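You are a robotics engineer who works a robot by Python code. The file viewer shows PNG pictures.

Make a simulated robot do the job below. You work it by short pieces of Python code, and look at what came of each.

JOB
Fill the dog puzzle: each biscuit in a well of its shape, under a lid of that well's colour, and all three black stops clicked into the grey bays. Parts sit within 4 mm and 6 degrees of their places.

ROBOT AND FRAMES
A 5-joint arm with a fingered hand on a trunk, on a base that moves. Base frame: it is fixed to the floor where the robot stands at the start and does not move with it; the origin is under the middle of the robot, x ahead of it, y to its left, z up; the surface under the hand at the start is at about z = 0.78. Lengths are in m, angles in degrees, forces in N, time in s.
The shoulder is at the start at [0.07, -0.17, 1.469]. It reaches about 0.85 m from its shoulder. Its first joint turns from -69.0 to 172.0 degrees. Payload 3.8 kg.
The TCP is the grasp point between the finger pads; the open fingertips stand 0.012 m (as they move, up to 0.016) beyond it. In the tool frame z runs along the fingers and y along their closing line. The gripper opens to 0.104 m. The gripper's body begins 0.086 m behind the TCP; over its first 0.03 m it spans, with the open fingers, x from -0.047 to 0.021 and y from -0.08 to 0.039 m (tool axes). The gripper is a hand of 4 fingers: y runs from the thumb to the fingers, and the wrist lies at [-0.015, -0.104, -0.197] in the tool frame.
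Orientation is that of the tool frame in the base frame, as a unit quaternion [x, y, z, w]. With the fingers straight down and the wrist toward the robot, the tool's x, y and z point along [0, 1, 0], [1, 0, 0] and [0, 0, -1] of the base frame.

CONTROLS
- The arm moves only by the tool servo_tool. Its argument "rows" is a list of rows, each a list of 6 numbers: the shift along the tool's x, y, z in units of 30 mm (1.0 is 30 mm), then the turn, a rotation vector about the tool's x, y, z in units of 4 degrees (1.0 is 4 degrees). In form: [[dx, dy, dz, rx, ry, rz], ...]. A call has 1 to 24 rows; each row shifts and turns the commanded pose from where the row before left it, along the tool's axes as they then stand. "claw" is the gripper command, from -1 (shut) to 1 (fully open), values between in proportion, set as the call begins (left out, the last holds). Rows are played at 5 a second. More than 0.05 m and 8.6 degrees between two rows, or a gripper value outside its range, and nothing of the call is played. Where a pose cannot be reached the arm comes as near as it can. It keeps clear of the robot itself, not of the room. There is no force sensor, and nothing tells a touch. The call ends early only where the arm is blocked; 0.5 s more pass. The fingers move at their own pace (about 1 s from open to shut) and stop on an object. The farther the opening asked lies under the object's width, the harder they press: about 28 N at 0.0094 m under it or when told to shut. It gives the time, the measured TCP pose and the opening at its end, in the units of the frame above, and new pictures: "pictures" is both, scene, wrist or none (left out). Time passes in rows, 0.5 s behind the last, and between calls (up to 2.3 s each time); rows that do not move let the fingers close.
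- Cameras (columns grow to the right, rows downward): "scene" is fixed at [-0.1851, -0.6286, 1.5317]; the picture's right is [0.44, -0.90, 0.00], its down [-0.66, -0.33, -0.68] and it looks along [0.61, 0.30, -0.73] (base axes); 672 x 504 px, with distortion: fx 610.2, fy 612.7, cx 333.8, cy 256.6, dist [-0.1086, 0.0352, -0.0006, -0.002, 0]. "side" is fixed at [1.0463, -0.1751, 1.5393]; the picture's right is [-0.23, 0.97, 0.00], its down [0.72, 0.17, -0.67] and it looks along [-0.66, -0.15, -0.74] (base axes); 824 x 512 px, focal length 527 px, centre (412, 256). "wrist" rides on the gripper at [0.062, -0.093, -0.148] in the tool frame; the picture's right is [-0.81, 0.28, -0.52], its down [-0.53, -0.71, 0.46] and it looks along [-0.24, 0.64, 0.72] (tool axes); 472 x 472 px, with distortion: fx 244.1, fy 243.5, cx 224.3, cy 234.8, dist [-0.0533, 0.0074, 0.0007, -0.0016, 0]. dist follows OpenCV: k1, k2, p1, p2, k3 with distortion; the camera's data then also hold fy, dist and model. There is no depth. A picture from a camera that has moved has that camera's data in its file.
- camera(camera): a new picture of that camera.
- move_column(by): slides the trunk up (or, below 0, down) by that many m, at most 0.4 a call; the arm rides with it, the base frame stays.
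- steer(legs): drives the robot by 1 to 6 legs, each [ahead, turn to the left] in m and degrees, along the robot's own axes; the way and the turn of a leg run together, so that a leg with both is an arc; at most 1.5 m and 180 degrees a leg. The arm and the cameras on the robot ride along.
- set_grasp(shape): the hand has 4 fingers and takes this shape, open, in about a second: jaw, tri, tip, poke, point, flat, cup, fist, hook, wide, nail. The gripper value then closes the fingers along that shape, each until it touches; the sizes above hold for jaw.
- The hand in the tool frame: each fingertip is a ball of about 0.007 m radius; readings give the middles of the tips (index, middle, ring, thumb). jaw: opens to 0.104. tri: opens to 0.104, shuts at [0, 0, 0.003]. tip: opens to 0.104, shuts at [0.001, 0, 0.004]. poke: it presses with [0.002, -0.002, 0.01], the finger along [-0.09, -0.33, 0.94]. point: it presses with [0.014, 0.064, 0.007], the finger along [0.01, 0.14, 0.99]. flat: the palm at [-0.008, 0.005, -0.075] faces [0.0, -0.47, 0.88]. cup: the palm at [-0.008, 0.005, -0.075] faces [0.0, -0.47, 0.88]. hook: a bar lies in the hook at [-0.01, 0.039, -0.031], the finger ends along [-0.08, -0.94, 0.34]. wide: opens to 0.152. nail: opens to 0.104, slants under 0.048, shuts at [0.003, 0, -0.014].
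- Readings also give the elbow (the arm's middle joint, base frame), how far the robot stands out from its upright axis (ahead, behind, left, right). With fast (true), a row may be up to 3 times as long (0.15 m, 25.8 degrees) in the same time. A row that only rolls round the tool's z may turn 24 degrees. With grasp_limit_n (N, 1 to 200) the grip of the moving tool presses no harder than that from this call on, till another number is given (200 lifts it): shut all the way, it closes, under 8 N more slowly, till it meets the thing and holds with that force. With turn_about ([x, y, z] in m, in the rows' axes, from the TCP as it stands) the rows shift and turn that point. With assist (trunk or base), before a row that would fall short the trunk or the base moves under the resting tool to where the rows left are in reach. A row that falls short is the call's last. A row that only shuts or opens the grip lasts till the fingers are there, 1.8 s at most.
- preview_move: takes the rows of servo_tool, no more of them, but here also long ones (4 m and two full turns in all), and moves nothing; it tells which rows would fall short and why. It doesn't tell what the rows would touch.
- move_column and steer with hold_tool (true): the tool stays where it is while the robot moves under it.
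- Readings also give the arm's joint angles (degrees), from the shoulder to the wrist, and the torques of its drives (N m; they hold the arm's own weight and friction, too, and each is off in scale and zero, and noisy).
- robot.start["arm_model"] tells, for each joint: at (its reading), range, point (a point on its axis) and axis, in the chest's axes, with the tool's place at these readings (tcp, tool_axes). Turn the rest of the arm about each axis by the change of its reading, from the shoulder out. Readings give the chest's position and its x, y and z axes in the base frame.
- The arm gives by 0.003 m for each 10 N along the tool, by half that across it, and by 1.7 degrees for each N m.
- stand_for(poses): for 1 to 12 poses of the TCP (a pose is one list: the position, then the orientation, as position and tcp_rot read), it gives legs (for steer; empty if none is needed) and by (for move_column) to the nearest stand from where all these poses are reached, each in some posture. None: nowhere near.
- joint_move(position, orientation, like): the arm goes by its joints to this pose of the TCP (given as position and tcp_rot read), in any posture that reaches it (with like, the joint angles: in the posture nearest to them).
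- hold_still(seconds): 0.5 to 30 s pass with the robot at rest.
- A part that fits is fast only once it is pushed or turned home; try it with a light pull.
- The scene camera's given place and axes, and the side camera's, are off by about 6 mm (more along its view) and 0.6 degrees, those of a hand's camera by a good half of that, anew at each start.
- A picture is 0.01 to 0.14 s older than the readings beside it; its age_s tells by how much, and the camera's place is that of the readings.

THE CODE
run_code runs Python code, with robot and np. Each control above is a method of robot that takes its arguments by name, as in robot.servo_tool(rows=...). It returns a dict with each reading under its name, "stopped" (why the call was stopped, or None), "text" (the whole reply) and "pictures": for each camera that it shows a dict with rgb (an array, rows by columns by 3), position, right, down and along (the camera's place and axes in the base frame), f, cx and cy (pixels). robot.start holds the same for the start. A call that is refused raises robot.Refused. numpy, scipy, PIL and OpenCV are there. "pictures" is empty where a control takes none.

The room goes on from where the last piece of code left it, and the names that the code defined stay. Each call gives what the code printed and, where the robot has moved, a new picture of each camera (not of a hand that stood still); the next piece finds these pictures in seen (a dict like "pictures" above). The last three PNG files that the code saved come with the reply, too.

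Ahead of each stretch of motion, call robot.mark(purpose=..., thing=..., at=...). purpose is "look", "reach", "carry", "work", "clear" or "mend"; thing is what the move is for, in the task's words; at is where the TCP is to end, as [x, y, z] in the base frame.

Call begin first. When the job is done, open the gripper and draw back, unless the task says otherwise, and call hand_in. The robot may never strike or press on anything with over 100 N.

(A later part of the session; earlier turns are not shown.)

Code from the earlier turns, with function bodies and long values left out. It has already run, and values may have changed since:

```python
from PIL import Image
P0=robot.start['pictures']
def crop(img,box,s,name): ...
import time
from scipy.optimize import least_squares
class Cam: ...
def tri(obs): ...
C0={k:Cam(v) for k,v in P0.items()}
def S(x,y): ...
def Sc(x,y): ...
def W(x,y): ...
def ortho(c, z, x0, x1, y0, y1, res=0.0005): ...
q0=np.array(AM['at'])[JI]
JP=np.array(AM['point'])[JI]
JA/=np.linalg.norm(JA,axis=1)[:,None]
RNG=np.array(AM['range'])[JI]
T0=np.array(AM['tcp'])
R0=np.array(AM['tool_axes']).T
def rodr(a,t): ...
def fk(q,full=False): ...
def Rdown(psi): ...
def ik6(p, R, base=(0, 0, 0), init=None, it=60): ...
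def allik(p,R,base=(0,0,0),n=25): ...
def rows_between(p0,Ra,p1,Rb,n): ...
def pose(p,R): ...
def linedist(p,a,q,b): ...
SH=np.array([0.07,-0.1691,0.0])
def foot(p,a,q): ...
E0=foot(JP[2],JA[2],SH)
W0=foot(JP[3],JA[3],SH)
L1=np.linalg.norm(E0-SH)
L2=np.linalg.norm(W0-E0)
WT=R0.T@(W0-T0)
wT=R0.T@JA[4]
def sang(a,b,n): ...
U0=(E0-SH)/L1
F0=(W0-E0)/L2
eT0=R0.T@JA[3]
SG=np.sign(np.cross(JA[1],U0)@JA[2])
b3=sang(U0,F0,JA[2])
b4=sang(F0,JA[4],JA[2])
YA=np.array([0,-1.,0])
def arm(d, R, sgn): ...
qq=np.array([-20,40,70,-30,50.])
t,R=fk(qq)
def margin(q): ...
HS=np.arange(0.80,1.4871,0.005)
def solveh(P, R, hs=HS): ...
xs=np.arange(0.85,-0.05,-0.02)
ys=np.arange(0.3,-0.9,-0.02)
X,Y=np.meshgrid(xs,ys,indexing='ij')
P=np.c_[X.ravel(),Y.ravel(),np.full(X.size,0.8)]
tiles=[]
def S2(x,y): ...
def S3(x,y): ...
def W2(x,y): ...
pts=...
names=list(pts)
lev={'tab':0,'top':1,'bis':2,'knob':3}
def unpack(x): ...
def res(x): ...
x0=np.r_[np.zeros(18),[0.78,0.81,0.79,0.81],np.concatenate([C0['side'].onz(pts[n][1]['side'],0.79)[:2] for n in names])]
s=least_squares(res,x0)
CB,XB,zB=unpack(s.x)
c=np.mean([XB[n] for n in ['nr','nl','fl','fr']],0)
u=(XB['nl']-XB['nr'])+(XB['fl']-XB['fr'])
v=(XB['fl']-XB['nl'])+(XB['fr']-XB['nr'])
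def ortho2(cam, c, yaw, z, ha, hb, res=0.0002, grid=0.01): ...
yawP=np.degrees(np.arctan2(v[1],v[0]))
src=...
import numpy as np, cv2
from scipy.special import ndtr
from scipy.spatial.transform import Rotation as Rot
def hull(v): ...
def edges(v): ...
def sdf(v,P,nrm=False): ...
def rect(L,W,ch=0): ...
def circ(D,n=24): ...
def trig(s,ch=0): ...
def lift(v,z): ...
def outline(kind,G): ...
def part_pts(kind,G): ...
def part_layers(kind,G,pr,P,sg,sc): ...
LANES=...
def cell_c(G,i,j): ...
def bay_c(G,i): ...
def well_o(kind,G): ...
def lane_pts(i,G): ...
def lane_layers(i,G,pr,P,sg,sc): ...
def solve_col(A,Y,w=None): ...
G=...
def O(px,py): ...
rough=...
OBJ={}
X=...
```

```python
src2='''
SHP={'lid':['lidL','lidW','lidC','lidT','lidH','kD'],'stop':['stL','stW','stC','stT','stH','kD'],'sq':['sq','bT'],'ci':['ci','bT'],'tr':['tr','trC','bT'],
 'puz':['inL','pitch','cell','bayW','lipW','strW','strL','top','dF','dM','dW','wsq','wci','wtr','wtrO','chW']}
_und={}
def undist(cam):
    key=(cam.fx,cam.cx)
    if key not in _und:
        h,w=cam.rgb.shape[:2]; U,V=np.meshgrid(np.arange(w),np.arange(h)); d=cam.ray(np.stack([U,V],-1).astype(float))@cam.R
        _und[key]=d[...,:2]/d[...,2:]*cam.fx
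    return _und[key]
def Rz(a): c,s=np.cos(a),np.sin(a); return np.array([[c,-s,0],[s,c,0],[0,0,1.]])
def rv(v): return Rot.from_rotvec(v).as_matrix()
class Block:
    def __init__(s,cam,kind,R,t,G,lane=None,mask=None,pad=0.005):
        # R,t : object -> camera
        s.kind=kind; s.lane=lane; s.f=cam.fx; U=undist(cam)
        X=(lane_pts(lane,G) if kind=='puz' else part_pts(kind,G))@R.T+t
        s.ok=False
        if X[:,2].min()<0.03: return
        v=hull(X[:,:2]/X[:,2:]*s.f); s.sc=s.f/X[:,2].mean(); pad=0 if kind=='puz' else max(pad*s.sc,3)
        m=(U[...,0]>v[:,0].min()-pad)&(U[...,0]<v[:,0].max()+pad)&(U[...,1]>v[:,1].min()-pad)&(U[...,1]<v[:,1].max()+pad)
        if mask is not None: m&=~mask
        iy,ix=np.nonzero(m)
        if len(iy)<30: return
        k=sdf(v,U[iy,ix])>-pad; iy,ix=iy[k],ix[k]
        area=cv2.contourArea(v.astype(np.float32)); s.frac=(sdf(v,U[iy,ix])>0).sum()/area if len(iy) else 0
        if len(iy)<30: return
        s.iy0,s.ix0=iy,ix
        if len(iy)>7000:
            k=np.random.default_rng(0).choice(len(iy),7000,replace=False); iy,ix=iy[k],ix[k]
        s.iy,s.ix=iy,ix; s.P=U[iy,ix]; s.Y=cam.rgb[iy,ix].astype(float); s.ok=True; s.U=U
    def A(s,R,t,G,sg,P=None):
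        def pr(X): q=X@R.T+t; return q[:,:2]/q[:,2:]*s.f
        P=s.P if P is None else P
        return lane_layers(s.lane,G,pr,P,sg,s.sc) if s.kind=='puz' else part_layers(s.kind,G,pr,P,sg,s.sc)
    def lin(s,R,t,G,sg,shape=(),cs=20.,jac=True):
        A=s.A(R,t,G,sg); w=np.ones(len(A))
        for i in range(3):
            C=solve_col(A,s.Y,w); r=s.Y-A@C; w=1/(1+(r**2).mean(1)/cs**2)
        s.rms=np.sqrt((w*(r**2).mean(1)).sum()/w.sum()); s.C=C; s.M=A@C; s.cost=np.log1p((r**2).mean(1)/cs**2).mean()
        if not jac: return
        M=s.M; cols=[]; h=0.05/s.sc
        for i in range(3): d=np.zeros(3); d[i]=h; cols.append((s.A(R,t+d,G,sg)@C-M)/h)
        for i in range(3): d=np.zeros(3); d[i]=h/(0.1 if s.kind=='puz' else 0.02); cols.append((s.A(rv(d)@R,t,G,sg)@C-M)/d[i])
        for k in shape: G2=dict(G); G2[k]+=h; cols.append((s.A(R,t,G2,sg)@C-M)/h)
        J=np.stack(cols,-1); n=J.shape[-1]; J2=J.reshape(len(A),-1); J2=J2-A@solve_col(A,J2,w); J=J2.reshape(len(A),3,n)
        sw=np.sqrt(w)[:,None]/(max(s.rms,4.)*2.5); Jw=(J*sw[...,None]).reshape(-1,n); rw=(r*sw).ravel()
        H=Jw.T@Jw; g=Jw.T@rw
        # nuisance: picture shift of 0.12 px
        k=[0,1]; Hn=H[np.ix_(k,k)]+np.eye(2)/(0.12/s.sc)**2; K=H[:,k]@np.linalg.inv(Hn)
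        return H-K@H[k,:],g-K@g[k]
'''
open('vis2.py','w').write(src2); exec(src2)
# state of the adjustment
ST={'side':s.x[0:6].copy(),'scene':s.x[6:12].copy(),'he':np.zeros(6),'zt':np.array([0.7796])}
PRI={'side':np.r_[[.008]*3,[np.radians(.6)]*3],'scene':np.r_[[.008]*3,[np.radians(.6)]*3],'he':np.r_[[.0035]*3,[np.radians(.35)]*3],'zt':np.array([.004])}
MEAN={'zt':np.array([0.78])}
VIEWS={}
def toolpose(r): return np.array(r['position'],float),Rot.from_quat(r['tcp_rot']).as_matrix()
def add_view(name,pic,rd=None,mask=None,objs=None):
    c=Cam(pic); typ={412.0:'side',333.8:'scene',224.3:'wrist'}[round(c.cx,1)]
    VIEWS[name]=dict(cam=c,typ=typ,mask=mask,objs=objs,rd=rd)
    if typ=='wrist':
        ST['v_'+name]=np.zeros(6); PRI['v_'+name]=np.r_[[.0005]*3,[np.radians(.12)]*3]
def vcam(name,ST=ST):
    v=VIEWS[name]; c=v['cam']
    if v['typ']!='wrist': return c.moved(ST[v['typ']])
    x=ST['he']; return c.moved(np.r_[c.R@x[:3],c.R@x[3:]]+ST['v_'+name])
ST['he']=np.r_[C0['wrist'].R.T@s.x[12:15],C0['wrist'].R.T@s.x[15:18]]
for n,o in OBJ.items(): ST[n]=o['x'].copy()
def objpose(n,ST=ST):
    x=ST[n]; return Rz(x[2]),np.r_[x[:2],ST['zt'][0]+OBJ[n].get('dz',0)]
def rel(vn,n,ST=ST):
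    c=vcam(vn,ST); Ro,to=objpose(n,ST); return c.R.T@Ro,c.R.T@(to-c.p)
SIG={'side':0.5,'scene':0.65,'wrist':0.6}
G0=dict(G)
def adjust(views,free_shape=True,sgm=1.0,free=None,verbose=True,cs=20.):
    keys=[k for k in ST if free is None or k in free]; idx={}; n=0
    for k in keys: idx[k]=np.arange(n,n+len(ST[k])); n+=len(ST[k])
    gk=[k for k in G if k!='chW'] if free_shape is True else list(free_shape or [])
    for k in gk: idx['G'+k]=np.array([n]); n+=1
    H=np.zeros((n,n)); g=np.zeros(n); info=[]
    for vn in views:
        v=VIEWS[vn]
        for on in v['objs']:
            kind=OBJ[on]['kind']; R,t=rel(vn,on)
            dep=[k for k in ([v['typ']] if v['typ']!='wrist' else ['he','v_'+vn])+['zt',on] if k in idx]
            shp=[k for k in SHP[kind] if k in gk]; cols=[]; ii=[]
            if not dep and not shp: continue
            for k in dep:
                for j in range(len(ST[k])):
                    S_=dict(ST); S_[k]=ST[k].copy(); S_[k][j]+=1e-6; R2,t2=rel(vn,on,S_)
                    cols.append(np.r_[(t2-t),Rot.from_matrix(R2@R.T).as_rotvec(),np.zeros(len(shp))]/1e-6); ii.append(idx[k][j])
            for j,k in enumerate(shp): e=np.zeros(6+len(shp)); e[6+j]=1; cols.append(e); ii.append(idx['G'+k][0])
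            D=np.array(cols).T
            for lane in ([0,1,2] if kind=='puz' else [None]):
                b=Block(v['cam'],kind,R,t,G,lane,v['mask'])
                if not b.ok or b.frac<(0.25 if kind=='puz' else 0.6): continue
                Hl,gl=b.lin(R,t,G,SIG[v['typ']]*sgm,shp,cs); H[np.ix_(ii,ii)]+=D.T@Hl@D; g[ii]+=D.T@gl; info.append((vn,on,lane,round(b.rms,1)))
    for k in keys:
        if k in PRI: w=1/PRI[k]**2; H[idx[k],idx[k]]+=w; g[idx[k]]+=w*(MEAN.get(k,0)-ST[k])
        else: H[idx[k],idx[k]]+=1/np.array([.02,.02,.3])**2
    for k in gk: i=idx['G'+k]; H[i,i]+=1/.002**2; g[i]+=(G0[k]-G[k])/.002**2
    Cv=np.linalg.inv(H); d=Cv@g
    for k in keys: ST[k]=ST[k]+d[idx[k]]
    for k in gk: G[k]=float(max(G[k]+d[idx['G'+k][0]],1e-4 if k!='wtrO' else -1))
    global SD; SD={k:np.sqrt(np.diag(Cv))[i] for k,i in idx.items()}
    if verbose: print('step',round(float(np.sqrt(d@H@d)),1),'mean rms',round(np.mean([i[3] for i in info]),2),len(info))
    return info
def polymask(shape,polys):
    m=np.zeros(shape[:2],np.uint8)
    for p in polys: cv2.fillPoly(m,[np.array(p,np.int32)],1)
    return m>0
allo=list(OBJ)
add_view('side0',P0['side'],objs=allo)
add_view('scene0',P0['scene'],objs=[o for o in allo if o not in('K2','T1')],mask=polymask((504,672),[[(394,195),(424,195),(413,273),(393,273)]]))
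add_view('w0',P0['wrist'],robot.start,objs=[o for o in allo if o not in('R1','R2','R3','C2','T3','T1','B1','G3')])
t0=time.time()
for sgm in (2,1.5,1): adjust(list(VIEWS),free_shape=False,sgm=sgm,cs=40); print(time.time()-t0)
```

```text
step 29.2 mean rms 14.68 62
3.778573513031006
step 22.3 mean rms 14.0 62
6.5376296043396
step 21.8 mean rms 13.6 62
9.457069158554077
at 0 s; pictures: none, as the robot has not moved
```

```python
for i in range(9): info=adjust(list(VIEWS))
def report():
    print({k:(round(G[k]*1000,2),round(float(SD.get('G'+k,[0])[0])*1000,2)) for k in G})
    for k in ['side','scene','he','zt']: print(k,ST[k],SD.get(k))
    for n in OBJ: print(n,ST[n][:2],round(np.degrees(ST[n][2]),1),np.round(SD[n]*[1000,1000,57.3],2) if n in SD else '')
report(); print(info)
def showfit(vn,box,sc,name):
    v=VIEWS[vn]; im=v['cam'].rgb.copy()
    for on in v['objs']:
        kind=OBJ[on]['kind']; R,t=rel(vn,on)
        for lane in ([0,1,2] if kind=='puz' else [None]):
            b=Block(v['cam'],kind,R,t,G,lane,v['mask'])
            if not b.ok: continue
            b.lin(R,t,G,SIG[v['typ']],jac=False); im[b.iy0,b.ix0]=np.clip(b.A(R,t,G,SIG[v['typ']],b.U[b.iy0,b.ix0])@b.C,0,255)
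    x0,y0,x1,y1=box; o=np.hstack([v['cam'].rgb[y0:y1,x0:x1],im[y0:y1,x0:x1]])
    Image.fromarray(cv2.resize(o,None,fx=sc,fy=sc,interpolation=cv2.INTER_CUBIC)).save(name)
showfit('w0',(0,120,230,460),4,'a.png'); showfit('side0',(380,230,620,470),4,'b.png')
```

```text
step 43.2 mean rms 10.78 62
step 29.0 mean rms 10.21 62
step 24.0 mean rms 9.69 62
step 20.7 mean rms 9.22 62
step 18.7 mean rms 8.8 62
step 16.1 mean rms 8.45 62
step 14.3 mean rms 8.25 62
step 8.7 mean rms 8.1 62
step 6.8 mean rms 8.03 62
{'lidL': (48.78, 0.05), 'lidW': (42.96, 0.05), 'lidC': (2.71, 0.04), 'lidT': (3.83, 0.05), 'lidH': (26.34, 0.06), 'stL': (53.98, 0.07), 'stW': (42.99, 0.05), 'stC': (2.74, 0.06), 'stT': (8.54, 0.07), 'stH': (30.02, 0.09), 'kD': (15.95, 0.04), 'sq': (20.3, 0.04), 'ci': (22.91, 0.05), 'tr': (27.16, 0.17), 'trC': (1.03, 0.15), 'bT': (10.63, 0.06), 'inL': (204.28, 0.1), 'pitch': (61.28, 0.07), 'cell': (49.76, 0.02), 'bayW': (44.05, 0.05), 'lipW': (32.63, 0.04), 'chW': (44.0, 0.0), 'strW': (49.75, 0.03), 'strL': (47.07, 0.04), 'top': (27.75, 0.07), 'dF': (11.0, 0.04), 'dM': (0.14, 0.05), 'dW': (12.12, 0.1), 'wsq': (23.52, 0.08), 'wci': (26.77, 0.06), 'wtr': (33.11, 0.14), 'wtrO': (-2.75, 0.07)}
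side [-0.011  -0.0016 -0.0183  0.0002 -0.0013  0.0026] [0.0027 0.0037 0.0025 0.0006 0.0007 0.0041]
scene [-0.005  -0.001   0.0148 -0.0057 -0.0052  0.0053] [0.0027 0.0033 0.0025 0.0005 0.0006 0.0041]
he [-0.0011 -0.0011  0.0038 -0.0001  0.0084 -0.001 ] [0.0025 0.0025 0.0024 0.0028 0.0026 0.0033]
zt [0.7846] [0.0024]
K1 [ 0.6919 -0.0942] -133.3 [2.76 2.81 0.25]
K2 [ 0.5745 -0.3994] 154.9 [2.47 2.61 0.26]
K3 [ 0.3218 -0.4838] -159.9 [2.48 2.46 0.25]
G1 [ 0.643  -0.1901] 126.5 [2.61 2.72 0.25]
G2 [ 0.6329 -0.2909] -154.7 [2.5  2.7  0.26]
G3 [ 0.4424 -0.0023] 148.0 [2.95 2.49 0.27]
R1 [ 0.5549 -0.0798] 120.0 [2.79 2.59 0.26]
R2 [ 0.4805 -0.6135] 166.4 [2.61 2.51 0.27]
R3 [ 0.3959 -0.5718] 158.5 [2.56 2.47 0.27]
B1 [ 0.4117 -0.0796] -93.1 [2.79 2.48 0.27]
B2 [ 0.5452 -0.474 ] -103.7 [2.48 2.57 0.26]
B3 [ 0.4324 -0.4867] 165.0 [2.48 2.48 0.26]
C1 [ 0.5636 -0.1625] -2.9 [2.65 2.6  1.53]
C2 [ 0.5412 -0.6164] -2.3 [2.62 2.57 2.52]
C3 [ 0.251  -0.5518] -0.6 [2.53 2.5  1.07]
S1 [ 0.4874 -0.5268] -97.6 [2.52 2.52 0.39]
S2 [ 0.2977 -0.4057] -143.8 [2.46 2.47 0.33]
S3 [ 0.2443 -0.4848] -182.6 [2.48 2.5  0.29]
T1 [ 0.4649 -0.1465] -48.7 [2.68 2.51 0.64]
T2 [ 0.5416 -0.5653] 25.4 [2.56 2.57 0.4 ]
T3 [ 0.3178 -0.5671] 38.4 [2.56 2.47 0.32]
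P [ 0.4362 -0.2922] -17.8 [2.5  2.48 0.23]
[('side0', 'K1', None, np.float64(8.6)), ('side0', 'K2', None, np.float64(7.9)), ('side0', 'K3', None, np.float64(8.0)), ('side0', 'G1', None, np.float64(8.3)), ('side0', 'G2', None, np.float64(7.4)), ('side0', 'G3', None, np.float64(8.3)), ('side0', 'R1', None, np.float64(8.6)), ('side0', 'R2', None, np.float64(8.7)), ('side0', 'R3', None, np.float64(8.8)), ('side0', 'B1', None, np.float64(8.6)), ('side0', 'B2', None, np.float64(8.5)), ('side0', 'B3', None, np.float64(8.0)), ('side0', 'C1', None, np.float64(8.2)), ('side0', 'C2', None, np.float64(8.7)), ('side0', 'C3', None, np.float64(7.3)), ('side0', 'S1', None, np.float64(9.7)), ('side0', 'S2', None, np.float64(10.4)), ('side0', 'S3', None, np.float64(9.6)), ('side0', 'T1', None, np.float64(9.0)), ('side0', 'T2', None, np.float64(10.7)), ('side0', 'T3', None, np.float64(9.2)), ('side0', 'P', 0, np.float64(14.9)), ('side0', 'P', 1, np.float64(13.9)), ('side0', 'P', 2, np.float64(13.0)), ('scene0', 'K1', None, np.float64(6.3)), ('scene0', 'K3', None, np.float64(8.7)), ('scene0', 'G1', None, np.float64(10.2)), ('scene0', 'G2', None, np.float64(7.3)), ('scene0', 'G3', None, np.float64(5.5)), ('scene0', 'R1', None, np.float64(6.3)), ('scene0', 'R2', None, np.float64(7.1)), ('scene0', 'R3', None, np.float64(7.5)), ('scene0', 'B1', None, np.float64(6.1)), ('scene0', 'B2', None, np.float64(6.3)), ('scene0', 'B3', None, np.float64(6.9)), ('scene0', 'C1', None, np.float64(5.3)), ('scene0', 'C2', None, np.float64(5.9)), ('scene0', 'C3', None, np.float64(5.1)), ('scene0', 'S1', None, np.float64(7.9)), ('scene0', 'S2', None, np.float64(10.1)), ('scene0', 'S3', None, np.float64(8.5)), ('scene0', 'T2', None, np.float64(7.8)), ('scene0', 'T3', None, np.float64(8.6)), ('scene0', 'P', 0, np.float64(8.9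)), ('scene0', 'P', 1, np.float64(9.3)), ('scene0', 'P', 2, np.float64(9.5)), ('w0', 'K1', None, np.float64(5.1)), ('w0', 'K2', None, np.float64(6.8)), ('w0', 'K3', None, np.float64(6.0)), ('w0', 'G1', None, np.float64(5.3)), ('w0', 'G2', None, np.float64(5.7)), ('w0', 'B2', None, np.float64(5.9)), ('w0', 'B3', None, np.float64(6.8)), ('w0', 'C1', None, np.float64(5.3)), ('w0', 'C3', None, np.float64(4.7)), ('w0', 'S1', None, np.float64(6.9)), ('w0', 'S2', None, np.float64(9.4)), ('w0', 'S3', None, np.float64(7.0)), ('w0', 'T2', None, np.float64(6.5)), ('w0', 'P', 0, np.float64(8.2)), ('w0', 'P', 1, np.float64(9.5)), ('w0', 'P', 2, np.float64(9.1))]
at 0 s; pictures: a.png, b.png
```

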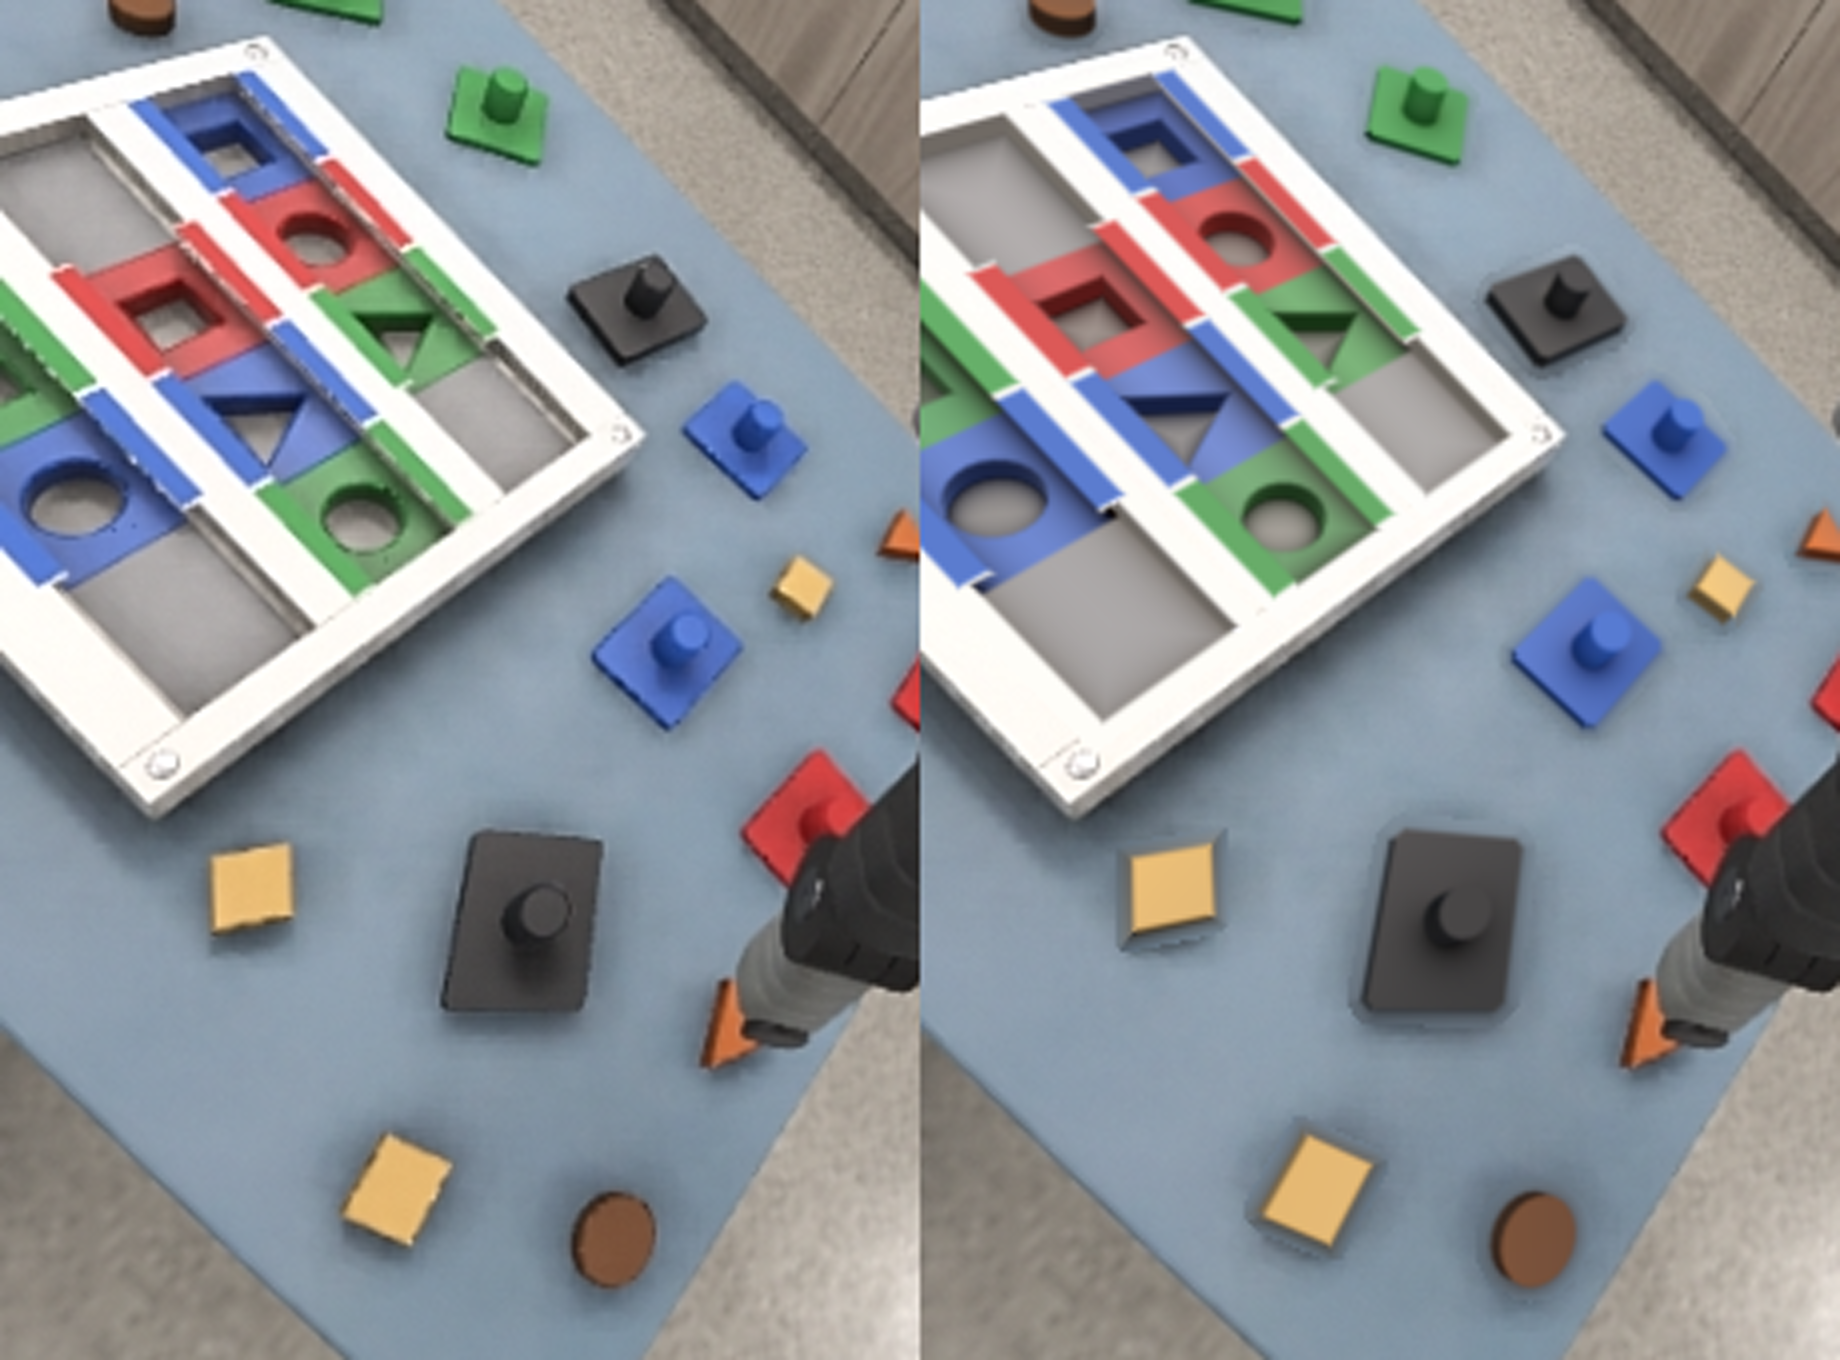

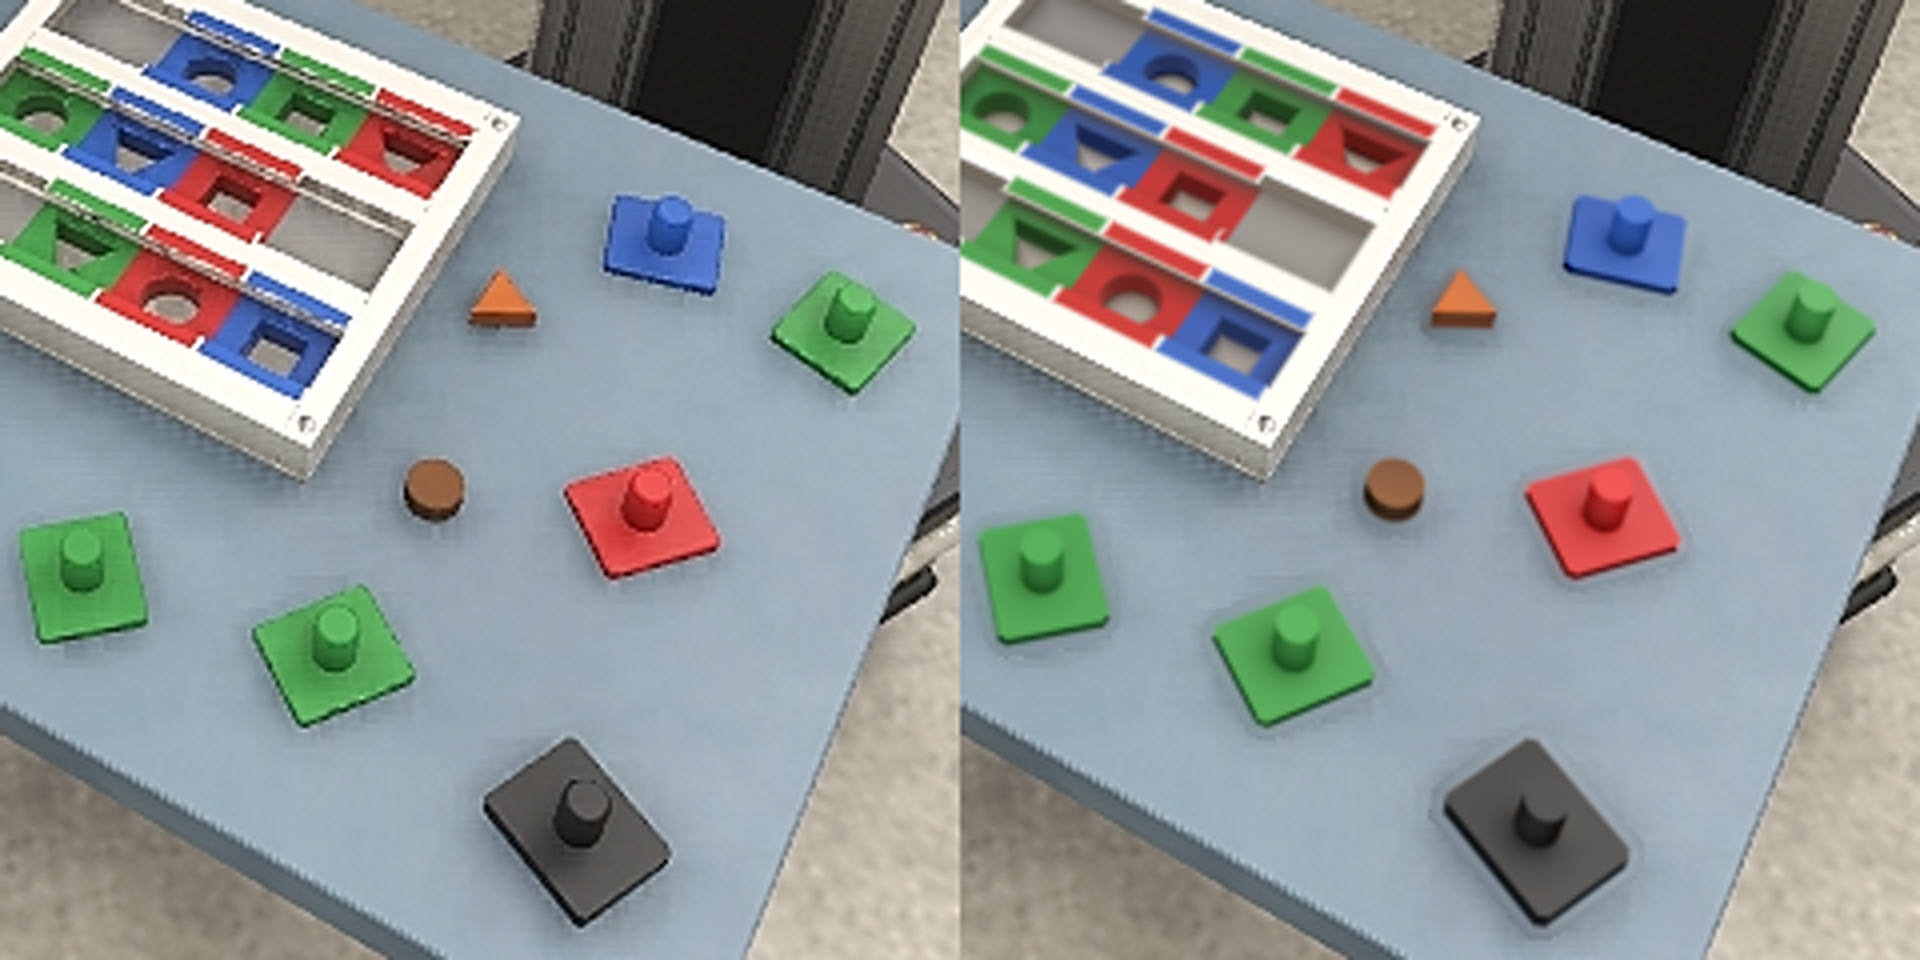

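```python
ba=np.radians(sang(U0,JA[1],JA[2]))
def arm(d,R,sgn):
    w=R@wT; D=np.linalg.norm(d,axis=-1,keepdims=True); dn=d/D
    e=np.cross(dn,w); en=np.linalg.norm(e,axis=-1,keepdims=True); e=sgn*e/en
    ca=(L1**2+D**2-L2**2)/(2*L1*D); ok=(np.abs(ca)<1)[...,0]; al=np.arccos(np.clip(ca,-1,1))*np.sign(b3)
    u=dn*np.cos(al)-np.cross(e,dn)*np.sin(al)
    f=(d-L1*u)/L2; a2=u*np.cos(ba)+np.cross(e,u)*np.sin(ba); g=a2[...,1]
    q1=q0[0]+sang(np.broadcast_to(JA[1],a2.shape),a2,YA)
    q2=q0[1]+sang(np.broadcast_to(YA,u.shape),e,a2)-sang(YA,JA[2],JA[1])
    q3=q0[2]+sang(u,f,e)-b3; q4=q0[3]+sang(f,w,e)-b4
    q5=q0[4]+sang(e,R@eT0,w)
    q=(np.stack([q1,q2,q3,q4,q5],-1)+180)%360-180
    return g,q,ok,u
t,R=fk(qq); print(arm(t+R@WT-SH,R,1))
for dz in (0.001,0.002,0.003,0.005,0.008,0.012,0.016,0.02,-0.005,-0.01,-0.02):
    r=robot.preview_move(rows=[[0,0,dz/0.03,0,0,0]]); print(dz,r['text'].split('\n')[0][:230])
print(r.keys())
for a in (1,2,4,8):
  for ax in range(3):
    row=[0.]*6; row[3+ax]=a/4
    r=robot.preview_move(rows=[row]); print(a,ax,r['text'].split('\n')[0][:150])
```

```text
(array(0.0002), array([-19.9913,  39.9914,  70.0112, -30.0124,  49.9793]), array(True), array([-0.1796, -0.6405, -0.7467]))
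0.001 every row is in reach
0.002 every row is in reach
0.003 every row is in reach
0.005 would fall short: row 1 (row 1: the arm can't take that pose from this posture; short by 0.004 m and 0.0 degrees; no clear posture reaches the last pose from here; it does with the tool turned by [-30.0, 0.0, 0.0] degrees about th
0.008 would fall short: row 1 (row 1: the arm can't take that pose from this posture; short by 0.008 m and 0.0 degrees; no clear posture reaches the last pose from here; it does with the tool turned by [21.0, -21.0, 0.0] degrees about t
0.012 would fall short: row 1 (row 1: the arm can't take that pose from this posture; short by 0.011 m and 0.0 degrees; no clear posture reaches the last pose from here; it does with the tool turned by [11.0, -11.0, 0.0] degrees about t
0.016 would fall short: row 1 (row 1: the arm can't take that pose from this posture; short by 0.015 m and 0.0 degrees; no clear posture reaches the last pose from here; it does with the tool turned by [-30.0, 0.0, 0.0] degrees about th
0.02 would fall short: row 1 (row 1: the arm can't take that pose from this posture; short by 0.019 m and 0.0 degrees; no clear posture reaches the last pose from here; it does with the tool turned by [-30.0, 0.0, 0.0] degrees about th
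-0.005 would fall short: row 1 (row 1: the arm can't take that pose from this posture; short by 0.004 m and 0.0 degrees; no clear posture reaches the last pose from here; it does with the base -0.3 m ahead and 0.0 to the left and the tru
-0.01 would fall short: row 1 (row 1: the arm can't take that pose from this posture; short by 0.01 m and 0.0 degrees; no clear posture reaches the last pose from here; it does with the base -0.2 m ahead and 0.0 to the left and the trun
-0.02 would fall short: row 1 (row 1: the arm can't take that pose from this posture; short by 0.02 m and 0.0 degrees; no clear posture reaches the last pose from here; it does with the tool turned by [-30.0, 0.0, 0.0] degrees about the
dict_keys(['stopped', 'text', 'would fall short', 'fingertips at the last pose, as now bent (base frame)', 'pictures'])
1 0 every row is in reach
1 1 every row is in reach
1 2 every row is in reach
2 0 every row is in reach
2 1 every row is in reach
2 2 every row is in reach
4 0 every row is in reach
4 1 every row is in reach
4 2 every row is in reach
8 0 every row is in reach
8 1 would fall short: row 1 (row 1: the arm can't take that pose from this posture; short by 0.001 m and 4.0 degrees; no clear posture reaches the last po
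8 2 every row is in reach
at 0 s; pictures: scene, wrist, side
```

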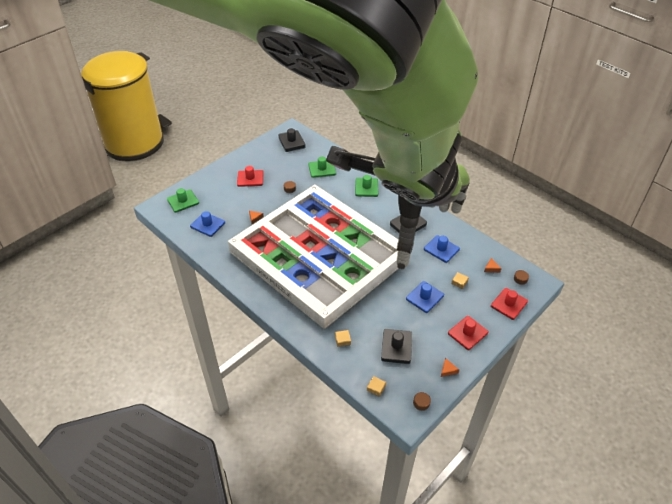

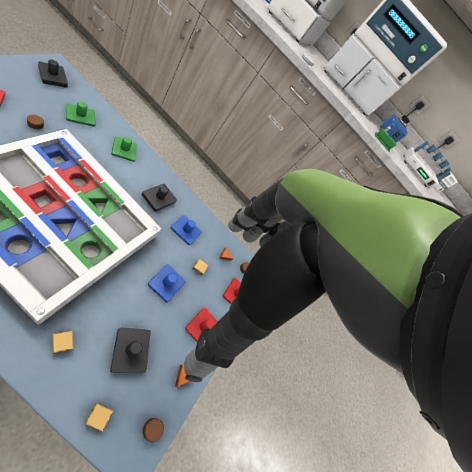

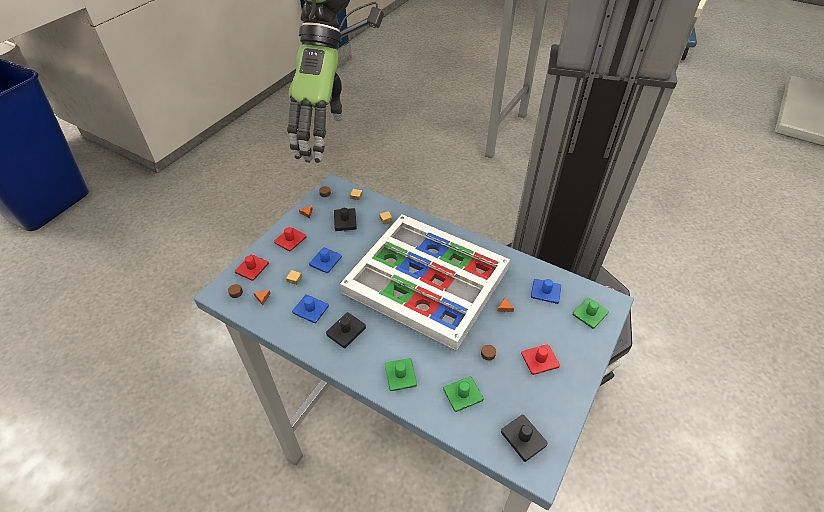

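```python
for i in range(3): adjust(list(VIEWS),verbose=False)
def P2W(a,z=0.):
    Ro,to=objpose('P'); return Ro@np.r_[a[:2],z]+to
yP=np.degrees(ST['P'][2]); LDIR=yP+90
HS=np.arange(0.90,1.4871,0.01)
def grid_ik(p,bxy,thetas,psis):
    # returns h,q over (theta,psi) for the main family; nan where none
    TH,PS=np.meshgrid(thetas,psis,indexing='ij'); th=np.radians(TH.ravel()); ps=np.radians((PS-TH).ravel())
    d=np.array(p[:2])-bxy; Pl=np.c_[np.cos(th)*d[0]+np.sin(th)*d[1],-np.sin(th)*d[0]+np.cos(th)*d[1],np.full(len(th),p[2])]
    c,s_=np.cos(ps),np.sin(ps); z=np.zeros_like(c); R=np.stack([np.stack([-s_,c,z],-1),np.stack([c,s_,z],-1),np.stack([z,z,z-1],-1)],-1)
    o=solveh(Pl,R,HS); H=np.full(len(th),np.nan); Q=np.full((len(th),5),np.nan)
    o=o[(o[:,2]<-25)&(o[:,3]>35)]
    for r in o[np.argsort(o[:,1])]: H[int(r[0])]=r[1]; Q[int(r[0])]=r[2:7]
    return H.reshape(TH.shape),Q.reshape(TH.shape+(5,))
thetas=np.arange(-20,91,10); psis=np.arange(-40,141,10)
def good(H,Q): 
    with np.errstate(invalid='ignore'): return (margin(Q)>4)&(Q[...,2]>30)&(H>0.95)&(H<1.40)
for i in range(3):
    bc,bl=bay_c(G,i); hs=[]
    for f in (0,.5,1):
        p=P2W(bc+(cell_c(G,i,0)-bc)*f,0.036); H,Q=grid_ik(p,np.zeros(2),thetas,psis); H[~good(H,Q)]=np.nan; hs.append(H)
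    print('lane',i,'dh over slide (mm); cols psi',psis)
    for t_,r in zip(thetas,(hs[2]-hs[0])*1000): print('%4d'%t_,' '.join('  . ' if np.isnan(v) else '%4.0f'%v for v in r))
for n in OBJ:
    if n=='P': continue
    H,Q=grid_ik(np.r_[ST[n][:2],0.80],np.zeros(2),thetas,np.arange(-60,161,5)); g_=good(H,Q); ps=np.arange(-60,161,5)
    print(n,round(np.degrees(ST[n][2])),' '.join('%d:[%d,%d]'%(t_,ps[r].min(),ps[r].max()) for t_,r in zip(thetas,g_) if r.any()))
```

```text
lane 0 dh over slide (mm); cols psi [-40 -30 -20 -10   0  10  20  30  40  50  60  70  80  90 100 110 120 130 140]
 -20   .    .    .    .    .    .    .    .    .    .    .    .    .    .    .    .    .    .    . 
 -10   .    .    .    .   -44  -53  -57  -59  -62  -67  -78 -104   .    .    .    .    .    .    . 
   0   .    .    .   -36  -47  -47  -44  -40  -37  -35  -34  -34  -35   .    .    .    .    .    . 
  10   .    .   -35  -77  -60  -47  -39  -33  -28  -24   .    .    .    .    .    .    .    .    . 
  20   .    .    .    .    .    .   -30  -25  -21  -17   .    .    .    .    .    .    .    .    . 
  30   .    .    .    .    .    .    .    .    .   -10   .    .    .    .    .    .    .    .    . 
  40   .    .    .    .    .    .    .    .    .    .    .    .    .    .    .    .    .    .    . 
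  50   .    .    .    .    .    .    .    .    .    .    .    .    .    .    .    .    .    .    . 
  60   .    .    .    .    .    .    .    .    .    .    .    .    .    .    .    .    .    .    . 
  70   .    .    .    .    .    .    .    .    .    .    .    .    .    .    .    .    .    .    . 
  80   .    .    .    .    .    .    .    .    .    .    .    .    .    .    .    .    .    .    . 
  90   .    .    .    .    .    .    .    .    .    .    .    .    .    .    .    .    .    .    . 
lane 1 dh over slide (mm); cols psi [-40 -30 -20 -10   0  10  20  30  40  50  60  70  80  90 100 110 120 130 140]
 -20   .    .    .    .    .    .    .    .    .    .    .    .    .    .    .    .    .    .    . 
 -10   .    .    .    .    .    .    .    .    .    .    .    .    .    .    .    .    .    .    . 
   0   .    .    .    .    .    .    .    75   88  112   .    .    .    .    .    .    .    .    . 
  10   .    .    .    .    19   37   44   46   45   45   45   46   48   53   59   65   .    .    . 
  20   .    .    .    .    46   50   46   41   36   32   29   28   27   .    .    .    .    .    . 
  30   31    9   .    .    .    65   46   36   30   25   21   .    .    .    .    .    .    .    . 
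  40    2   .    .    .    .    .    .    .    .    18   14   .    .    .    .    .    .    .    . 
  50   .    .    .    .    .    .    .    .    .    .    .    .    .    .    .    .    .    .    . 
  60   .    .    .    .    .    .    .    .    .    .    .    .    .    .    .    .    .    .    . 
  70   .    .    .    .    .    .    .    .    .    .    .    .    .    .    .    .    .    .    . 
  80   .    .    .    .    .    .    .    .    .    .    .    .    .    .    .    .    .    .    . 
  90   .    .    .    .    .    .    .    .    .    .    .    .    .    .    .    .    .    .    . 
lane 2 dh over slide (mm); cols psi [-40 -30 -20 -10   0  10  20  30  40  50  60  70  80  90 100 110 120 130 140]
 -20   .    .    .    .    .    .    .    .    .    .    .    .    .    .    .    .    .    .    . 
 -10   .    .    .    .    .    .    .    .    .    .    .    .    .    .    .    .    .    .    . 
   0   .    .    .    -6  -21  -29  -33  -36  -38  -42  -50  -66   .    .    .    .    .    .    . 
  10   .    .    .   -16  -25  -27  -26  -24  -22  -20  -19  -19  -19  -20   .    .    .    .    . 
  20   .    .    .   -32  -31  -27  -22  -18  -14  -11   -9   -7   .    .    .    .    .    .    . 
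  30   .    .    .    .   -31  -22  -16  -11   -8   -4   -2   .    .    .    .    .    .    .    . 
  40   .    .    .    .    .    .    .    .     1    3    6   .    .    .    .    .    .    .    . 
  50   .    .    .    .    .    .    .    .    .    14   15   17   .    .    .    .    .    .    . 
  60   .    .    .    .    .    .    .    .    .    .    .    .    .    .    .    .    .    .    . 
  70   .    .    .    .    .    .    .    .    .    .    .    .    .    .    .    .    .    .    . 
  80   .    .    .    .    .    .    .    .    .    .    .    .    .    .    .    .    .    .    . 
  90   .    .    .    .    .    .    .    .    .    .    .    .    .    .    .    .    .    .    . 
K1 -133 30:[20,70] 40:[20,110] 50:[20,125] 60:[10,110] 70:[5,105] 80:[0,35]
K2 155 0:[-10,30] 10:[-5,70] 20:[-10,105] 30:[-15,85] 40:[-20,80] 50:[-25,50] 60:[-30,-30] 70:[-35,-35] 80:[-40,-40]
K3 -160 -20:[-30,95] -10:[-30,80] 0:[-35,55] 10:[-60,45] 20:[-60,45] 30:[25,50] 40:[40,55]
G1 127 20:[10,65] 30:[10,135] 40:[10,110] 50:[0,95] 60:[-5,90] 70:[35,95]
G2 -155 10:[0,40] 20:[5,80] 30:[0,115] 40:[-5,95] 50:[-10,90] 60:[-15,65] 90:[-30,-30]
G3 148 30:[60,135] 40:[45,140] 50:[5,95] 60:[-35,85] 70:[-40,85] 80:[-35,95] 90:[-30,-30]
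R1 120 20:[35,70] 30:[15,150] 40:[15,120] 50:[-25,95] 60:[-30,90] 70:[-20,90] 80:[80,95] 90:[90,100]
R2 166 -10:[-20,5] 0:[-20,25] 10:[-25,35] 20:[-25,25] 30:[-35,0] 40:[-40,-30] 50:[-45,-45]
R3 159 -20:[-30,10] -10:[-25,55] 0:[-30,85] 10:[-35,65] 20:[-40,55] 30:[-45,30] 40:[-55,-55]
B1 -93 20:[60,130] 30:[45,120] 40:[30,80] 50:[45,70] 60:[-55,75] 70:[-45,-40]
B2 -104 0:[-15,35] 10:[-10,70] 20:[-15,85] 30:[-20,75] 40:[-30,45] 50:[-35,-20] 60:[-40,-40]
B3 165 -10:[-20,55] 0:[-20,95] 10:[-25,70] 20:[-35,60] 30:[-40,60] 40:[15,60]
C1 -3 20:[10,115] 30:[10,120] 40:[5,95] 50:[-25,85] 60:[-20,85] 70:[-25,90] 80:[80,95]
C2 -2 -10:[-20,-15] 0:[-15,5] 10:[-15,15] 20:[-20,10] 30:[-25,-5] 40:[-30,-30]
C3 -4 -20:[-40,80] -10:[-45,55] 0:[-50,40] 10:[-10,35] 20:[10,40] 30:[35,45]
S1 -98 -10:[-20,20] 0:[-20,55] 10:[-20,80] 20:[-25,75] 30:[-30,55] 40:[-40,0] 50:[-45,-40]
S2 -144 -20:[-30,90] -10:[-30,80] 0:[-60,50] 10:[-60,40] 20:[20,40] 30:[40,45] 40:[50,50] 50:[60,60]
S3 -183 -20:[-40,80] -10:[-60,50] 0:[-60,35] 10:[5,35] 20:[25,35] 30:[35,45] 40:[45,50]
T1 -49 10:[25,80] 20:[10,140] 30:[-20,100] 40:[-55,75] 50:[-60,75] 60:[-45,75] 70:[-40,85] 90:[100,100]
T2 25 -10:[-20,-5] 0:[-15,20] 10:[-15,35] 20:[-20,35] 30:[-25,20] 40:[-30,-10] 50:[-35,-35]
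T3 39 -20:[-35,55] -10:[-35,75] 0:[-40,55] 10:[-45,45] 20:[-10,45] 30:[30,50]
at 0 s; pictures: none, as the robot has not moved
```

```python
def ik_many(p,psi,bases):
    # bases (n,3); psi scalar or (n,). returns H,Q (main family, highest trunk)
    bases=np.asarray(bases,float); th=np.radians(bases[:,2]); ps=np.radians(psi-bases[:,2]); d=np.array(p[:2])-bases[:,:2]
    Pl=np.c_[np.cos(th)*d[:,0]+np.sin(th)*d[:,1],-np.sin(th)*d[:,0]+np.cos(th)*d[:,1],np.full(len(th),p[2])]
    c,s_=np.cos(ps),np.sin(ps); z=np.zeros_like(c); R=np.stack([np.stack([-s_,c,z],-1),np.stack([c,s_,z],-1),np.stack([z,z,z-1],-1)],-1)
    o=solveh(Pl,R,HS); H=np.full(len(th),np.nan); Q=np.full((len(th),5),np.nan)
    o=o[(o[:,2]<-25)&(o[:,3]>35)]; o=o[np.argsort(o[:,1])]; H[o[:,0].astype(int)]=o[:,1]; Q[o[:,0].astype(int)]=o[:,2:7]
    return H,Q
def sens(q):
    # dh per mm of x,y,z and per degree about tool x,y,z
    t,R,pts,axs=fk(q,True); J=np.zeros((6,6))
    for i in range(5): J[:3,i]=np.cross(axs[i],t-pts[i]); J[3:,i]=R.T@axs[i]
    J[2,5]=1; r=np.linalg.inv(J)[5]; return np.r_[r[:3],r[3:]*np.pi/180*1000]
print('start',sens(q0))
ths=np.arange(-30,91,5.)
def show(p,psi,bxy=(0,0),lab=''):
    B=np.c_[np.full(len(ths),bxy[0]),np.full(len(ths),bxy[1]),ths]; H,Q=ik_many(p,psi,B); g_=good(H,Q)
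    print(lab,'psi %.0f'%psi,' '.join('%d(h%.2f m%.0f e%.0f s%.1f)'%(t_,h,margin(q),q[2],np.linalg.norm(sens(q)[:2])) for t_,h,q in zip(ths[g_],H[g_],Q[g_])))
for i in range(3):
    for j in range(3): show(P2W(cell_c(G,i,j),0.03),LDIR,lab='well %d%d %s'%(i,j,LANES[i]['wells'][j]))
for n in ['S1','S2','S3']:
    for k in range(-1,5):
        ps=np.degrees(ST[n][2])+90*k
        if -50<ps<140: show(np.r_[ST[n][:2],0.80],ps,lab=n)
for n in ['T1','T2','T3']:
    for k in range(-2,2):
        ps=np.degrees(ST[n][2])+90+120*k
        if -50<ps<140: show(np.r_[ST[n][:2],0.80],ps,lab=n)
```

```text
start [-0.756  -0.0308  1.     -1.22   -0.1748  0.1565]
well 00 ci psi 72 -10(h1.00 m9 e116 s8.0) -5(h1.13 m19 e114 s1.7) 0(h1.18 m12 e111 s1.1) 5(h1.22 m7 e108 s0.8) 10(h1.25 m4 e105 s0.7)
well 01 sq psi 72 -5(h1.02 m10 e121 s5.2) 0(h1.13 m20 e119 s1.7) 5(h1.18 m13 e116 s1.1) 10(h1.22 m8 e113 s0.8) 15(h1.25 m5 e110 s0.7)
well 02 tr psi 72 0(h1.01 m10 e125 s5.5) 5(h1.12 m20 e124 s1.7) 10(h1.18 m14 e120 s1.1) 15(h1.22 m9 e117 s0.9) 20(h1.25 m6 e114 s0.7)
well 10 sq psi 72 0(h1.06 m15 e109 s2.7) 5(h1.14 m17 e106 s1.4) 10(h1.19 m12 e104 s1.0) 15(h1.23 m8 e100 s0.8) 20(h1.26 m6 e97 s0.6)
well 11 tr psi 72 -5(h1.03 m13 e104 s3.9) 0(h1.13 m18 e102 s1.6) 5(h1.18 m12 e99 s1.1) 10(h1.22 m8 e96 s0.8) 15(h1.25 m5 e93 s0.7) 60(h1.39 m5 e47 s0.6) 65(h1.40 m8 e38 s0.8)
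well 12 ci psi 72 -5(h1.10 m19 e97 s1.9) 0(h1.16 m12 e94 s1.2) 5(h1.21 m8 e92 s0.9) 10(h1.24 m5 e89 s0.8) 60(h1.37 m5 e37 s0.8)
well 20 tr psi 72 0(h1.00 m14 e91 s4.8) 5(h1.11 m18 e90 s1.7) 10(h1.16 m13 e88 s1.2) 15(h1.20 m9 e85 s0.9) 20(h1.24 m7 e82 s0.8) 25(h1.26 m5 e78 s0.7) 55(h1.35 m5 e47 s0.8) 60(h1.35 m7 e39 s0.9)
well 21 ci psi 72 5(h1.05 m17 e96 s2.6) 10(h1.13 m17 e94 s1.4) 15(h1.18 m12 e92 s1.1) 20(h1.22 m9 e89 s0.9) 25(h1.25 m7 e85 s0.7) 30(h1.28 m6 e81 s0.6) 35(h1.30 m5 e77 s0.6) 40(h1.32 m4 e73 s0.6) 45(h1.33 m4 e68 s0.6) 50(h1.35 m5 e62 s0.6) 55(h1.36 m6 e55 s0.6) 60(h1.37 m7 e48 s0.7) 65(h1.37 m9 e39 s0.8)
well 22 sq psi 72 10(h1.08 m20 e100 s2.1) 15(h1.15 m17 e98 s1.3) 20(h1.19 m12 e95 s1.0) 25(h1.23 m9 e92 s0.8) 30(h1.26 m7 e88 s0.7) 35(h1.29 m6 e84 s0.6) 40(h1.31 m5 e80 s0.6) 45(h1.33 m5 e75 s0.5) 50(h1.34 m6 e69 s0.5) 55(h1.36 m6 e63 s0.6) 60(h1.37 m7 e56 s0.6) 65(h1.39 m9 e48 s0.7) 70(h1.39 m12 e38 s0.8)
S1 psi -8 -15(h1.02 m5 e86 s1.4) -10(h1.08 m14 e86 s1.0) -5(h1.12 m12 e86 s0.9) 0(h1.16 m11 e85 s0.8) 5(h1.19 m10 e82 s0.8) 10(h1.22 m10 e79 s0.8) 15(h1.25 m11 e75 s0.8) 20(h1.27 m13 e70 s0.9) 25(h1.30 m15 e63 s1.0) 30(h1.32 m17 e55 s1.1) 35(h1.35 m20 e45 s1.2) 40(h1.36 m24 e33 s1.3)
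S1 psi 82 
S2 psi 36 -25(h1.03 m14 e117 s2.9) -20(h1.12 m21 e115 s1.4) -15(h1.17 m15 e113 s1.0) -10(h1.21 m11 e109 s0.8) -5(h1.24 m8 e106 s0.7) 0(h1.27 m7 e102 s0.6) 5(h1.30 m6 e97 s0.5) 10(h1.32 m5 e92 s0.5) 15(h1.34 m6 e87 s0.4) 20(h1.36 m6 e81 s0.4) 25(h1.39 m8 e74 s0.4)
S2 psi 126 
S3 psi -3 -30(h1.11 m21 e119 s1.2) -25(h1.16 m17 e116 s0.9) -20(h1.20 m14 e113 s0.8) -15(h1.24 m13 e109 s0.8) -10(h1.27 m12 e105 s0.8) -5(h1.30 m13 e99 s0.8) 0(h1.34 m14 e92 s0.7) 5(h1.38 m16 e83 s0.8)
S3 psi 87 -25(h1.10 m9 e86 s2.0)
T1 psi 41 10(h1.06 m12 e131 s1.7) 15(h1.12 m14 e130 s1.2) 20(h1.17 m16 e127 s1.0) 25(h1.20 m13 e124 s0.9) 30(h1.24 m12 e119 s0.9) 35(h1.28 m12 e114 s0.9) 40(h1.32 m13 e107 s0.9) 45(h1.36 m14 e98 s0.9)
T2 psi -5 -10(h0.96 m8 e64 s2.6) -5(h1.03 m13 e67 s1.7) 0(h1.08 m11 e68 s1.4) 5(h1.12 m10 e67 s1.2) 10(h1.15 m10 e65 s1.2) 15(h1.18 m10 e61 s1.2) 20(h1.20 m10 e57 s1.2) 25(h1.23 m11 e52 s1.3) 30(h1.24 m13 e45 s1.4) 35(h1.26 m15 e37 s1.5)
T2 psi 115 
T3 psi 9 -25(h1.04 m19 e93 s1.8) -20(h1.11 m19 e92 s1.3) -15(h1.16 m16 e89 s1.0) -10(h1.20 m14 e86 s0.9) -5(h1.23 m13 e82 s0.8) 0(h1.26 m12 e77 s0.8) 5(h1.29 m12 e72 s0.8) 10(h1.31 m13 e66 s0.8) 15(h1.33 m15 e58 s0.8) 20(h1.35 m17 e49 s0.9) 25(h1.37 m19 e39 s1.0)
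T3 psi 129
at 0 s; pictures: none, as the robot has not moved
```

```python
def rows_from_poses(poses):
    rows=[]
    for (pa,Ra),(pb,Rb) in zip(poses[:-1],poses[1:]):
        rows.append([float(v) for v in np.r_[Ra.T@(pb-pa)/0.03,np.degrees(Rot.from_matrix(Ra.T@Rb).as_rotvec())/4]])
    return rows
def pv(rows):
    r=robot.preview_move(rows=rows); return r['text'].split('\n')[0][:170],r.get('fingertips at the last pose, as now bent (base frame)')
for tgt in [(-55,100,100,10,60),(-45,120,115,30,70),(-55,70,60,20,50),(-52,110,60,20,110),(-40,55,90,-30,90)]:
    tgt=np.array(tgt,float); n=14
    ps=[fk(q0+(tgt-q0)*k/n) for k in range(n+1)]
    print(tgt,pv(rows_from_poses(ps))[0])
    for dz in (-0.004,-0.003,-0.002,-0.001,0.001,0.002,0.003,0.004):
        ps2=[(p+[0,0,dz*min(1,k/7)],R) for k,(p,R) in enumerate(ps)]
        print('    ',dz,pv(rows_from_poses(ps2))[0][:60])
```

```text
[-55. 100. 100.  10.  60.] every row is in reach
     -0.004 would fall short: row 5 (row 5: the arm can't take that pose
     -0.003 would fall short: row 7 (row 7: the arm can't take that pose
     -0.002 every row is in reach
     -0.001 every row is in reach
     0.001 every row is in reach
     0.002 every row is in reach
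     0.003 would fall short: row 14 (row 14: the arm can't take that po
     0.004 would fall short: row 7 (row 7: the arm can't take that pose
[-45. 120. 115.  30.  70.] every row is in reach
     -0.004 would fall short: row 5 (row 5: the arm can't take that pose
     -0.003 would fall short: row 6 (row 6: the arm can't take that pose
     -0.002 every row is in reach
     -0.001 every row is in reach
     0.001 every row is in reach
     0.002 every row is in reach
     0.003 every row is in reach
     0.004 would fall short: row 8 (row 8: the arm can't take that pose
[-55.  70.  60.  20.  50.] every row is in reach
     -0.004 would fall short: row 5 (row 5: the arm can't take that pose
     -0.003 every row is in reach
     -0.002 every row is in reach
     -0.001 every row is in reach
     0.001 every row is in reach
     0.002 every row is in reach
     0.003 every row is in reach
     0.004 would fall short: row 8, 14 (row 8: the arm can't take that 
[-52. 110.  60.  20. 110.] every row is in reach
     -0.004 would fall short: row 5, 14 (row 5: the arm can't take that 
     -0.003 would fall short: row 7, 14 (row 7: the arm can't take that 
     -0.002 every row is in reach
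     -0.001 every row is in reach
     0.001 every row is in reach
     0.002 every row is in reach
     0.003 every row is in reach
     0.004 would fall short: row 8, 14 (row 8: the arm can't take that 
[-40.  55.  90. -30.  90.] every row is in reach
     -0.004 every row is in reach
     -0.003 every row is in reach
     -0.002 every row is in reach
     -0.001 every row is in reach
     0.001 every row is in reach
     0.002 every row is in reach
     0.003 every row is in reach
     0.004 every row is in reach
at 0 s; pictures: scene, wrist, side
```

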